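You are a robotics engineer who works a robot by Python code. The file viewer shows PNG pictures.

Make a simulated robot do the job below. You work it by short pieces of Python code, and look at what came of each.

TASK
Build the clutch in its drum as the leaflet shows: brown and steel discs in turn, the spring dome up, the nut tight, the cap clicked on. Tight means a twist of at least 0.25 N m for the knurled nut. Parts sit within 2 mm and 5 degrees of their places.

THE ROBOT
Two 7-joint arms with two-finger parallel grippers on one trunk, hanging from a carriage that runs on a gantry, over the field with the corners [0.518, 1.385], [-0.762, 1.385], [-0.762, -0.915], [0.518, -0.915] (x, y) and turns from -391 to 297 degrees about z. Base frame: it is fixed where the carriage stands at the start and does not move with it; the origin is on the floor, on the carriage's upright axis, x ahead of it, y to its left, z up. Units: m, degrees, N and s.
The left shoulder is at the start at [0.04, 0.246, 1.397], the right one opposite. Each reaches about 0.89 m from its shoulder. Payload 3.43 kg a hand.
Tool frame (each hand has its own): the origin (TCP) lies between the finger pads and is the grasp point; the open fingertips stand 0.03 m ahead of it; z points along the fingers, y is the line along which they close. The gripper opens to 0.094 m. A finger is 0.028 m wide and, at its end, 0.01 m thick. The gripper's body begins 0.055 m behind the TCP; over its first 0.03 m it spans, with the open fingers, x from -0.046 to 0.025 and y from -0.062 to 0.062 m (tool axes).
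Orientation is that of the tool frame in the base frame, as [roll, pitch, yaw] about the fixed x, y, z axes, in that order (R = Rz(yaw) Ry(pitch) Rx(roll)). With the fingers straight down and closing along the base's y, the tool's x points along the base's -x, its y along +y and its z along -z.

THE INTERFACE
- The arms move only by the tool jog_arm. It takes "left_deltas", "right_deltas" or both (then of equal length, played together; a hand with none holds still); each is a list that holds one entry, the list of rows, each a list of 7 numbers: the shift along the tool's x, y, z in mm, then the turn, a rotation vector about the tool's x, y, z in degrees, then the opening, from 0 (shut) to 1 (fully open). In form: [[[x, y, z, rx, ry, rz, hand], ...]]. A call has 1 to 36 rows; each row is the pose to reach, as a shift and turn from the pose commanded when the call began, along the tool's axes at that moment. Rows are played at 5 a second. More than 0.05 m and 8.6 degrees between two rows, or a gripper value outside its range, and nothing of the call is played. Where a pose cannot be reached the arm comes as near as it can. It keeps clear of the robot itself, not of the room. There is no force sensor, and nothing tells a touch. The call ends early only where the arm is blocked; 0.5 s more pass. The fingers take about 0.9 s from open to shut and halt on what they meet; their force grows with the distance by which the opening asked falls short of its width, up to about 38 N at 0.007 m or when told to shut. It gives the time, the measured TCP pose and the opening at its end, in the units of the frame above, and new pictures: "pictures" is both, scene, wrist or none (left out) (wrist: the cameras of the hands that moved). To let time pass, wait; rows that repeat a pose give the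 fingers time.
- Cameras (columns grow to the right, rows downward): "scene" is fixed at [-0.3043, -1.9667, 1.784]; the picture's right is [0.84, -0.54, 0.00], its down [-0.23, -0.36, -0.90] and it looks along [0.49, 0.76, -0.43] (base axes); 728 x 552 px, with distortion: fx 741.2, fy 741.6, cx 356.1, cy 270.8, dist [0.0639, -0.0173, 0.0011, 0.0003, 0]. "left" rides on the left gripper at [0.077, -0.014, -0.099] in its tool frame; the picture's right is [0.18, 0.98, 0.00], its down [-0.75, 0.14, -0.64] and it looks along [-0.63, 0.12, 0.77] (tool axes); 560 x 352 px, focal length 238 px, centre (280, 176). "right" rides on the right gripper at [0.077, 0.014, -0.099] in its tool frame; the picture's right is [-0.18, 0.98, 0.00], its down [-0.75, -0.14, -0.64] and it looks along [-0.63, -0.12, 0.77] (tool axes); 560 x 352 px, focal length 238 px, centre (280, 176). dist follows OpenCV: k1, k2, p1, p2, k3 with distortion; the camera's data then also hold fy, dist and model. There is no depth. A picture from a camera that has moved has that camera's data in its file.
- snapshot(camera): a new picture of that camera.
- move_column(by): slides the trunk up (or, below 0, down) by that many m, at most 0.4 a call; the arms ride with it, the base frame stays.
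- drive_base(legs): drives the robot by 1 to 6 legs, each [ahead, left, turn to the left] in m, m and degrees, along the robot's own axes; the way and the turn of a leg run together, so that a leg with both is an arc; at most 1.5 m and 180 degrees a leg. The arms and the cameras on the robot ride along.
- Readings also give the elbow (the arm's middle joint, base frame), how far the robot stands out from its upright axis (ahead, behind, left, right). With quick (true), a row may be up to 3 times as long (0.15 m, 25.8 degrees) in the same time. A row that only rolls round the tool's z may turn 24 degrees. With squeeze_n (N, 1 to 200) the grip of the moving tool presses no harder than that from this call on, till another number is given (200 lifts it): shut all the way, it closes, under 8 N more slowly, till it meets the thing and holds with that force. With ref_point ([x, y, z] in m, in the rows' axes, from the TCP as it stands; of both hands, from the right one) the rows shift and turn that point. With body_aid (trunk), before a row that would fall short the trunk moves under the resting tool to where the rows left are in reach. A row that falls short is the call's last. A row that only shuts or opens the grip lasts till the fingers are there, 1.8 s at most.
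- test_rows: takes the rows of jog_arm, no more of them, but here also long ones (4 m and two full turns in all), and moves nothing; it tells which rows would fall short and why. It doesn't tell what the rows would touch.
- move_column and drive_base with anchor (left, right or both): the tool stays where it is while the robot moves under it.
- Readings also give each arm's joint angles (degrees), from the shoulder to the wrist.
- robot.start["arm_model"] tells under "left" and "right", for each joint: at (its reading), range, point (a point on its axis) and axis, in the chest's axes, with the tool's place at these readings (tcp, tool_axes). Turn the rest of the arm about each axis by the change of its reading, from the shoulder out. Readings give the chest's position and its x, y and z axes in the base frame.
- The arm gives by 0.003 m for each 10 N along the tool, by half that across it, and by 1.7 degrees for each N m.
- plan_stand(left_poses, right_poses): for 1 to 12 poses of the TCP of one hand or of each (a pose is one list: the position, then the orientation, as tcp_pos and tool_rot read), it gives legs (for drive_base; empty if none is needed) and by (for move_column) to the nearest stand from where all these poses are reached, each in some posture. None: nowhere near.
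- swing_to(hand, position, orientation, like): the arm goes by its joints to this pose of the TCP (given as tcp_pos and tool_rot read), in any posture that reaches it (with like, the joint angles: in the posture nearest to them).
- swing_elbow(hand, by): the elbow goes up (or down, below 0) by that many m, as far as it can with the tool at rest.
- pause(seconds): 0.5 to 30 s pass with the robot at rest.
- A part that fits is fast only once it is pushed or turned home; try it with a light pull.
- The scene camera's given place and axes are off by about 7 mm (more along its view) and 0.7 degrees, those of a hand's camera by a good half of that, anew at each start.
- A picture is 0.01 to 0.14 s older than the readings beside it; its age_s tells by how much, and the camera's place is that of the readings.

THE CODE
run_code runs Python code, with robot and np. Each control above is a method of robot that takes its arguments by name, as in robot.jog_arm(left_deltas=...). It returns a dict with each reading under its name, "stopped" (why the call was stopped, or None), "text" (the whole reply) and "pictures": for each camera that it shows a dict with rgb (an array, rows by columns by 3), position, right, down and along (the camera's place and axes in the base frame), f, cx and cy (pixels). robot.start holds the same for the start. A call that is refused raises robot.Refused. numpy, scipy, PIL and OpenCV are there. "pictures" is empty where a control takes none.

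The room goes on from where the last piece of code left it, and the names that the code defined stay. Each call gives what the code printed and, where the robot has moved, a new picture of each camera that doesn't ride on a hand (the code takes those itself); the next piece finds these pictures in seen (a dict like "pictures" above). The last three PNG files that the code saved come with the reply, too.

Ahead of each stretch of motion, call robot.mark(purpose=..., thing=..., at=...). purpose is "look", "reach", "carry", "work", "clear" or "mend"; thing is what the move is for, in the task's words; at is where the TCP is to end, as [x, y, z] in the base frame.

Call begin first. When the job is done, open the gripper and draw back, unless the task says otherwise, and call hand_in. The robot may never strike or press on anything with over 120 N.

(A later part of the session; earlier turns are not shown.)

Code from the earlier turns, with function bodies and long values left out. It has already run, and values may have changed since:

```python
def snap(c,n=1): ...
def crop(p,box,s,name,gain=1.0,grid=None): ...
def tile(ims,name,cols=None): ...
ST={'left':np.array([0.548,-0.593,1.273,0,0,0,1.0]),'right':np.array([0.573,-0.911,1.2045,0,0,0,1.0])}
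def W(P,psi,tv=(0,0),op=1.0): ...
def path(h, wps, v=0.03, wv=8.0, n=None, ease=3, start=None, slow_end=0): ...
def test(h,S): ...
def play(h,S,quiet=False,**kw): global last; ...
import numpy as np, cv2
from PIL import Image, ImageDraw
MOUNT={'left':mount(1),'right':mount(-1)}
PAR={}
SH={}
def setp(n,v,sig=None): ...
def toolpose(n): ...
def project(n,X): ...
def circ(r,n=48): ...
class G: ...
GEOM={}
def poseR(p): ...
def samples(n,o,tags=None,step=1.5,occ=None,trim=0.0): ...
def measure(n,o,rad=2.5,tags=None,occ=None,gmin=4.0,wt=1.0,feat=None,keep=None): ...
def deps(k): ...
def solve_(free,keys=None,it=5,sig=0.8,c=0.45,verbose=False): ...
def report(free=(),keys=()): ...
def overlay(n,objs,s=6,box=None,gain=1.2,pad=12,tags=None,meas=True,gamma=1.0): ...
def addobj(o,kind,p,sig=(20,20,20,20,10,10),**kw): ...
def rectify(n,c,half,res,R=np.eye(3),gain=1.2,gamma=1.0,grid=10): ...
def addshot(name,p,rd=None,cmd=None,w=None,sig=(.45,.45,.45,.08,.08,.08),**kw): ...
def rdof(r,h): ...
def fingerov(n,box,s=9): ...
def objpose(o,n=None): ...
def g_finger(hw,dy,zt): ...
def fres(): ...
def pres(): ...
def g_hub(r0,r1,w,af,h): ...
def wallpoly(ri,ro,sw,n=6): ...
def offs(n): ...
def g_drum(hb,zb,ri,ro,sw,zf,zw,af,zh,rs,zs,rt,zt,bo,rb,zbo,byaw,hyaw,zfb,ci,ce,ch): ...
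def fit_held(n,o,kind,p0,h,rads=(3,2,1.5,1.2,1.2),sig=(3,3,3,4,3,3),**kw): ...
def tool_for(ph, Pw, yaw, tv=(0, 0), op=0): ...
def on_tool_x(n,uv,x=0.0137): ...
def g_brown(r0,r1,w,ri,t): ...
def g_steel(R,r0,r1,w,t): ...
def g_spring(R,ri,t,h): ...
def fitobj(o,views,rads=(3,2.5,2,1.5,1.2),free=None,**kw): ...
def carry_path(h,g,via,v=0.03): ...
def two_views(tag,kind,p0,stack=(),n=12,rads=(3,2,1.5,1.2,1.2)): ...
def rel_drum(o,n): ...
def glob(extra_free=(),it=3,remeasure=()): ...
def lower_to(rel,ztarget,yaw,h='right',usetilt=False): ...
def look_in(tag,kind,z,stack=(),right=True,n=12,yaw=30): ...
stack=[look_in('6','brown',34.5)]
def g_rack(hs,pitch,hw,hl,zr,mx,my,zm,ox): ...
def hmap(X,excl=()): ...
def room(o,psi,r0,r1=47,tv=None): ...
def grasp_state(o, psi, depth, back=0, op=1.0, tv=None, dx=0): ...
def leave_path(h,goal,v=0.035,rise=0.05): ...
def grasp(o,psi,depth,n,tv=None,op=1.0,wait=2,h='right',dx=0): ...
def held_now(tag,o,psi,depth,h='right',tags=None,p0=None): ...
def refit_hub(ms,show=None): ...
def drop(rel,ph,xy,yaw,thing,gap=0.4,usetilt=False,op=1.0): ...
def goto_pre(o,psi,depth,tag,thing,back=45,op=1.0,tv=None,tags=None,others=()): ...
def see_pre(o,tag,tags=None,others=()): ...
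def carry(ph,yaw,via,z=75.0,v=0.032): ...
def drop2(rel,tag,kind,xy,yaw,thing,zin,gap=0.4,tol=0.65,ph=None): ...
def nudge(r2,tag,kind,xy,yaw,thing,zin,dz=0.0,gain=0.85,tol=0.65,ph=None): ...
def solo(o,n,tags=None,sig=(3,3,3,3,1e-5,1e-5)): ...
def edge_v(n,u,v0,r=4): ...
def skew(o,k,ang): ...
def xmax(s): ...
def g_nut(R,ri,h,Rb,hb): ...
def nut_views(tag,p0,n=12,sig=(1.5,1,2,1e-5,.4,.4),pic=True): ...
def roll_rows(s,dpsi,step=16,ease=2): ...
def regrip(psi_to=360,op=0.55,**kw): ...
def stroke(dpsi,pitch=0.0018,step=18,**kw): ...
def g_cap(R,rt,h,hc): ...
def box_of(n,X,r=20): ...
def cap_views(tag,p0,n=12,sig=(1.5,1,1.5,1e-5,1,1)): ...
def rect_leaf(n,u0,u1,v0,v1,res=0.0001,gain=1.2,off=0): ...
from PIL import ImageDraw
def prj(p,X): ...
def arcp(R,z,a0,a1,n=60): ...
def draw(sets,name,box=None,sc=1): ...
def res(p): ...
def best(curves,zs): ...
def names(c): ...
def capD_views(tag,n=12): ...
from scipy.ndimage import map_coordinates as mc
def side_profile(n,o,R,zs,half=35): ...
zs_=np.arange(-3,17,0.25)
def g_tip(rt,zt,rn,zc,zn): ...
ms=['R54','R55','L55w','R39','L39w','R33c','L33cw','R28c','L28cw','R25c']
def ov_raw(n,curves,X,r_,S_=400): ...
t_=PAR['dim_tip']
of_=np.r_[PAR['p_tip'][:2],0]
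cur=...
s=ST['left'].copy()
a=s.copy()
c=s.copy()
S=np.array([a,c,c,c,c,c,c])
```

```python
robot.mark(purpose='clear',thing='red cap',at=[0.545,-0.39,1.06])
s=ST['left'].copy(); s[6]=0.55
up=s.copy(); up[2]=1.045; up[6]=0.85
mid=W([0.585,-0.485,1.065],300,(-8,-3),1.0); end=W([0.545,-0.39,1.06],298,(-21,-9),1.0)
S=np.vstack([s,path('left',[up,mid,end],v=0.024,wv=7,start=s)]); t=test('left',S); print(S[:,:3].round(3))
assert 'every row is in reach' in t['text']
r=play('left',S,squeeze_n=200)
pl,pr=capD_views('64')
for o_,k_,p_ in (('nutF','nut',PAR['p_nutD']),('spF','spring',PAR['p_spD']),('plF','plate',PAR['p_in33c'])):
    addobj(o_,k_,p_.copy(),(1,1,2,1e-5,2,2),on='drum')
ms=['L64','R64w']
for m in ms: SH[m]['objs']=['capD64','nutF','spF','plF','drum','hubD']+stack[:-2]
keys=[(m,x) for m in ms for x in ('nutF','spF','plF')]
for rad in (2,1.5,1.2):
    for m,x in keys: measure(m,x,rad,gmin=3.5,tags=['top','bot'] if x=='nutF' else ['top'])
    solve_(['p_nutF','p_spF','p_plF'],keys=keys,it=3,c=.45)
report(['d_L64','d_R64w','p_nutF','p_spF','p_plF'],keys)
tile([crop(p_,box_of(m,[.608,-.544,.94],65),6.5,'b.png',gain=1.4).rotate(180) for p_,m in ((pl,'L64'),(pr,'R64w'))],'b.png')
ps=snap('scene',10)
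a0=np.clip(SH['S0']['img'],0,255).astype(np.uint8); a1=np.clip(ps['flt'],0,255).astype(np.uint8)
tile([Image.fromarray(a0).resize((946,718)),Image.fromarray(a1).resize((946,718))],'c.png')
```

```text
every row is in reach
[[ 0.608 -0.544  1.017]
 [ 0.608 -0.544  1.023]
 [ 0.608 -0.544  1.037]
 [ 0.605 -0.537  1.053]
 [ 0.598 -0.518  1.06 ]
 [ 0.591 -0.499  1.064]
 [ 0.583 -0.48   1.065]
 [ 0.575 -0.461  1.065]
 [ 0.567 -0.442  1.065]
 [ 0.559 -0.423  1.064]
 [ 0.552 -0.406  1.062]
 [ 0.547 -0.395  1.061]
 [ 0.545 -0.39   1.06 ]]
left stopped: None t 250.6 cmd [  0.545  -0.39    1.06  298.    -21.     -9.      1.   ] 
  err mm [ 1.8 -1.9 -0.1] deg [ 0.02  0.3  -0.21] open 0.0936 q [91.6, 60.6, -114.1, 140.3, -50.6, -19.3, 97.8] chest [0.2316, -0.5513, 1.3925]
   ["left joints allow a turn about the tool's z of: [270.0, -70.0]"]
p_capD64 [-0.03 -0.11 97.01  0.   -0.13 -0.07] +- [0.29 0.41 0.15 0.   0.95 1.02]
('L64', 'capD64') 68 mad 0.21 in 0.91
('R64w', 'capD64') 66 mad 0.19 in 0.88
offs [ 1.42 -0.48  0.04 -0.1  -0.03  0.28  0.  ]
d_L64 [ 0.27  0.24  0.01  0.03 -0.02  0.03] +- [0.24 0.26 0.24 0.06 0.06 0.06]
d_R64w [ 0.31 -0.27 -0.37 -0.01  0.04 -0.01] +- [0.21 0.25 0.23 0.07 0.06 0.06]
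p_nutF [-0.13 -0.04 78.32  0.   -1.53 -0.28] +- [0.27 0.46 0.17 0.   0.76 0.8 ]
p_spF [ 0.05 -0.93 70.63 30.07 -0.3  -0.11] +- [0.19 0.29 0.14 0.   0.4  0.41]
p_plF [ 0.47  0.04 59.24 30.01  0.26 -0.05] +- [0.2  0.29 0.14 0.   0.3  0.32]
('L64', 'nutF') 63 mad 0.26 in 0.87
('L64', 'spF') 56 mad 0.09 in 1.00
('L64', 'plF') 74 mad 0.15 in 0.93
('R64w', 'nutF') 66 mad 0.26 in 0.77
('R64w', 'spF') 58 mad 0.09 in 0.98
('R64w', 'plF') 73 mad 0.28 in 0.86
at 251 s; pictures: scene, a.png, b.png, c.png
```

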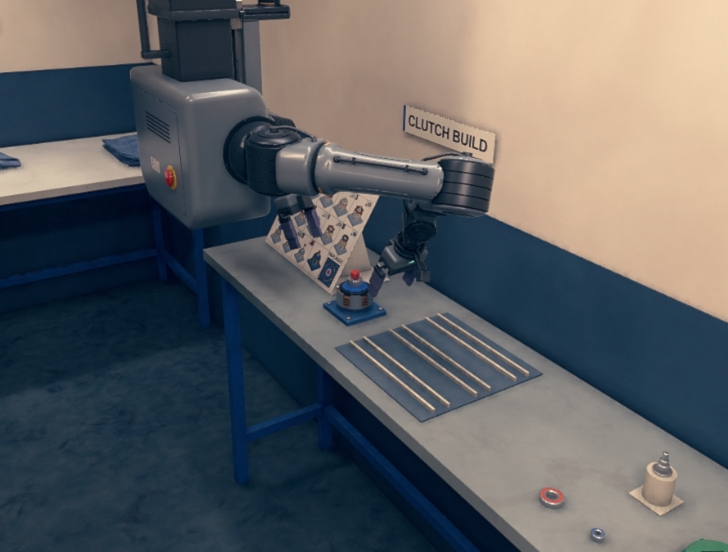

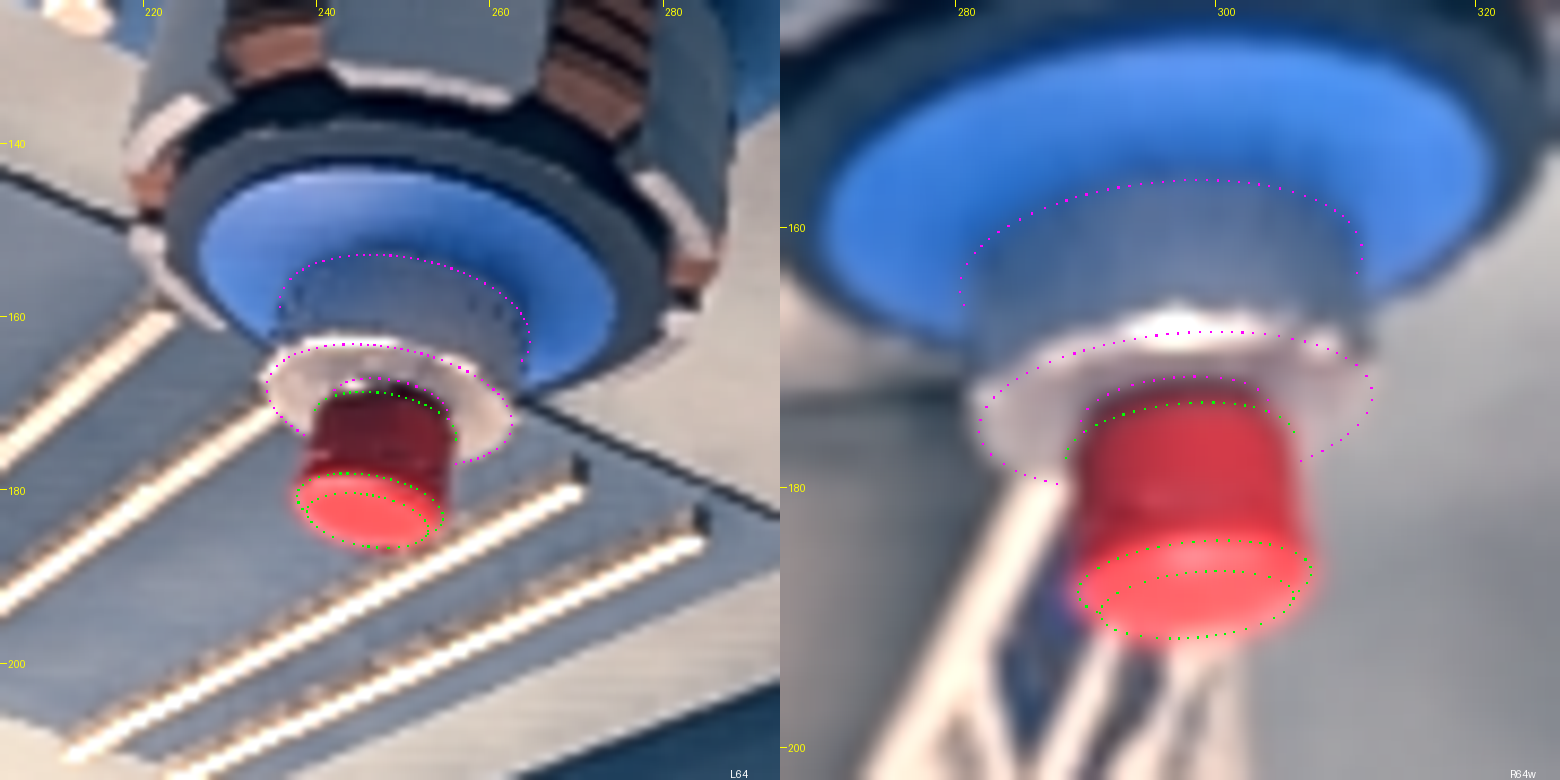

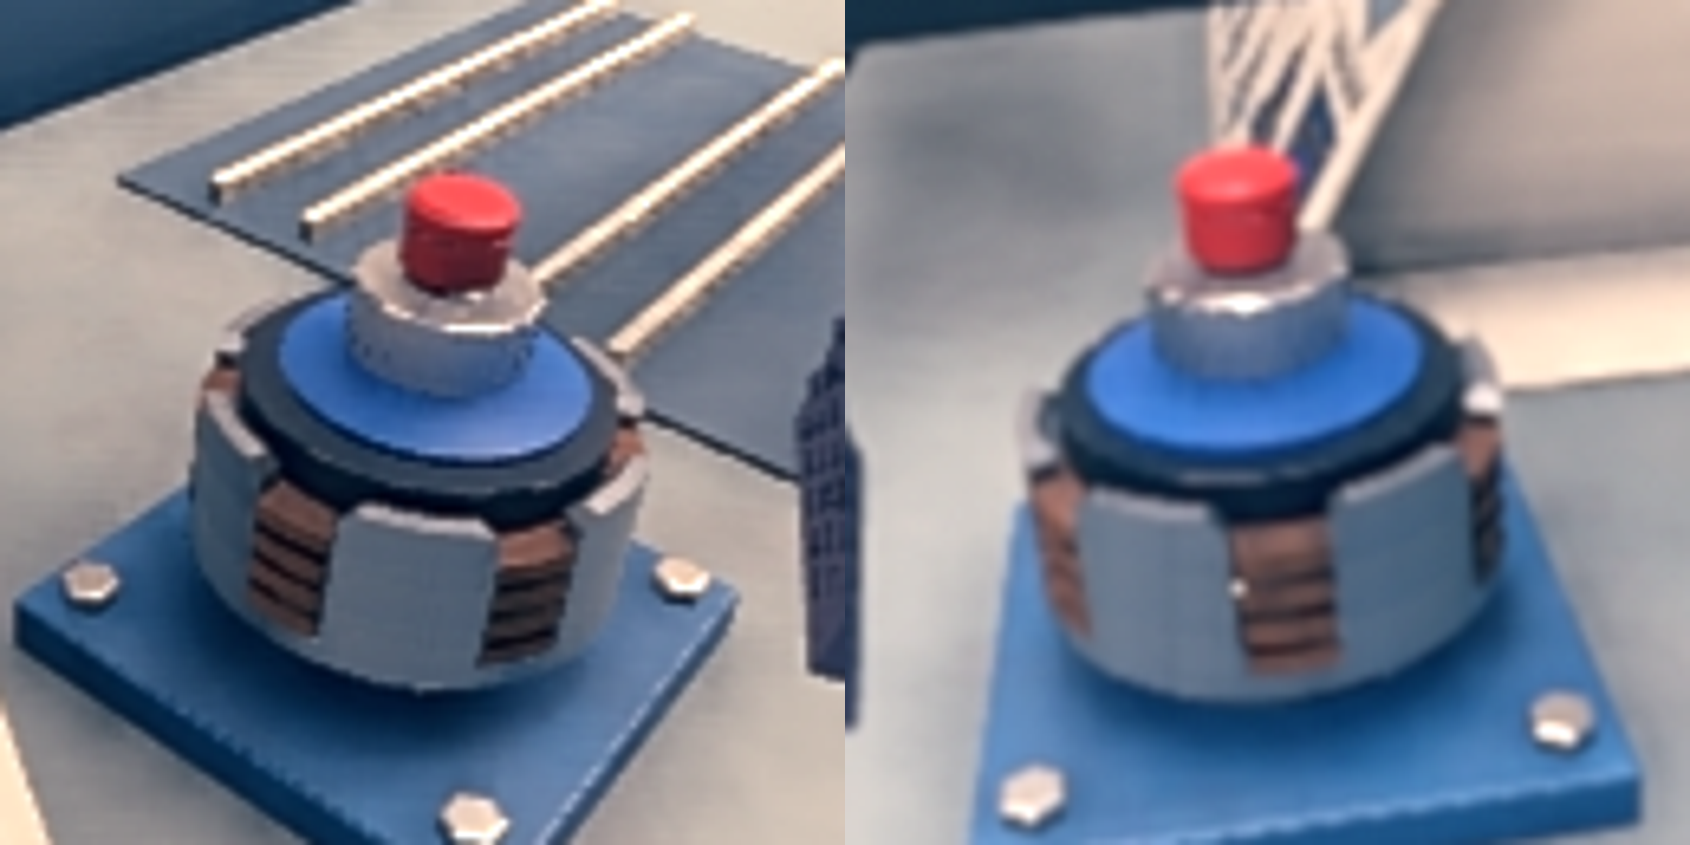

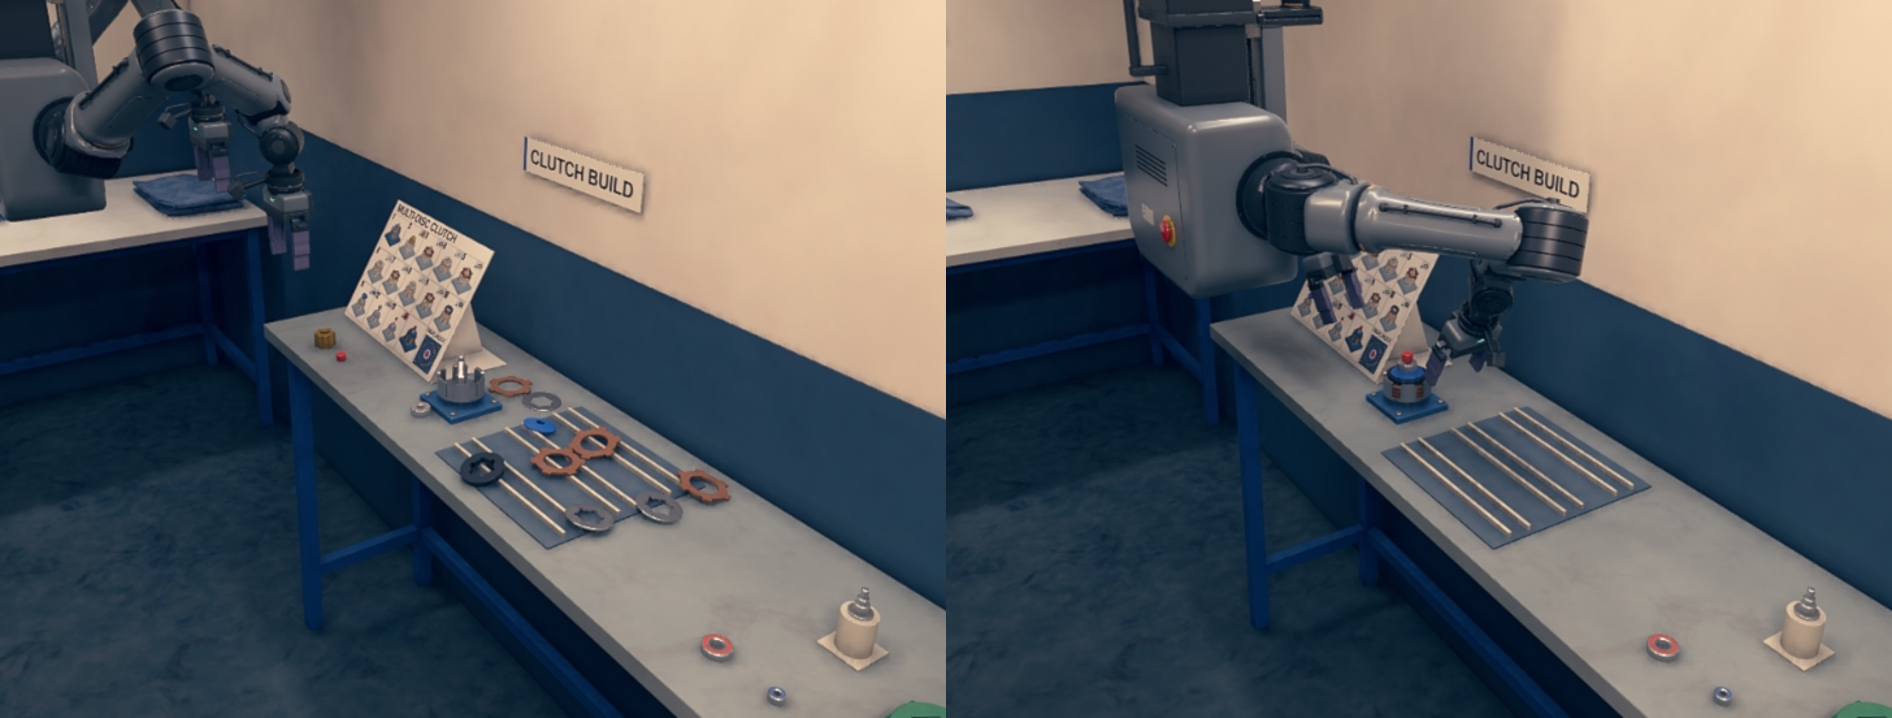

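Request:
hand_in()

```text
Handed in.
```

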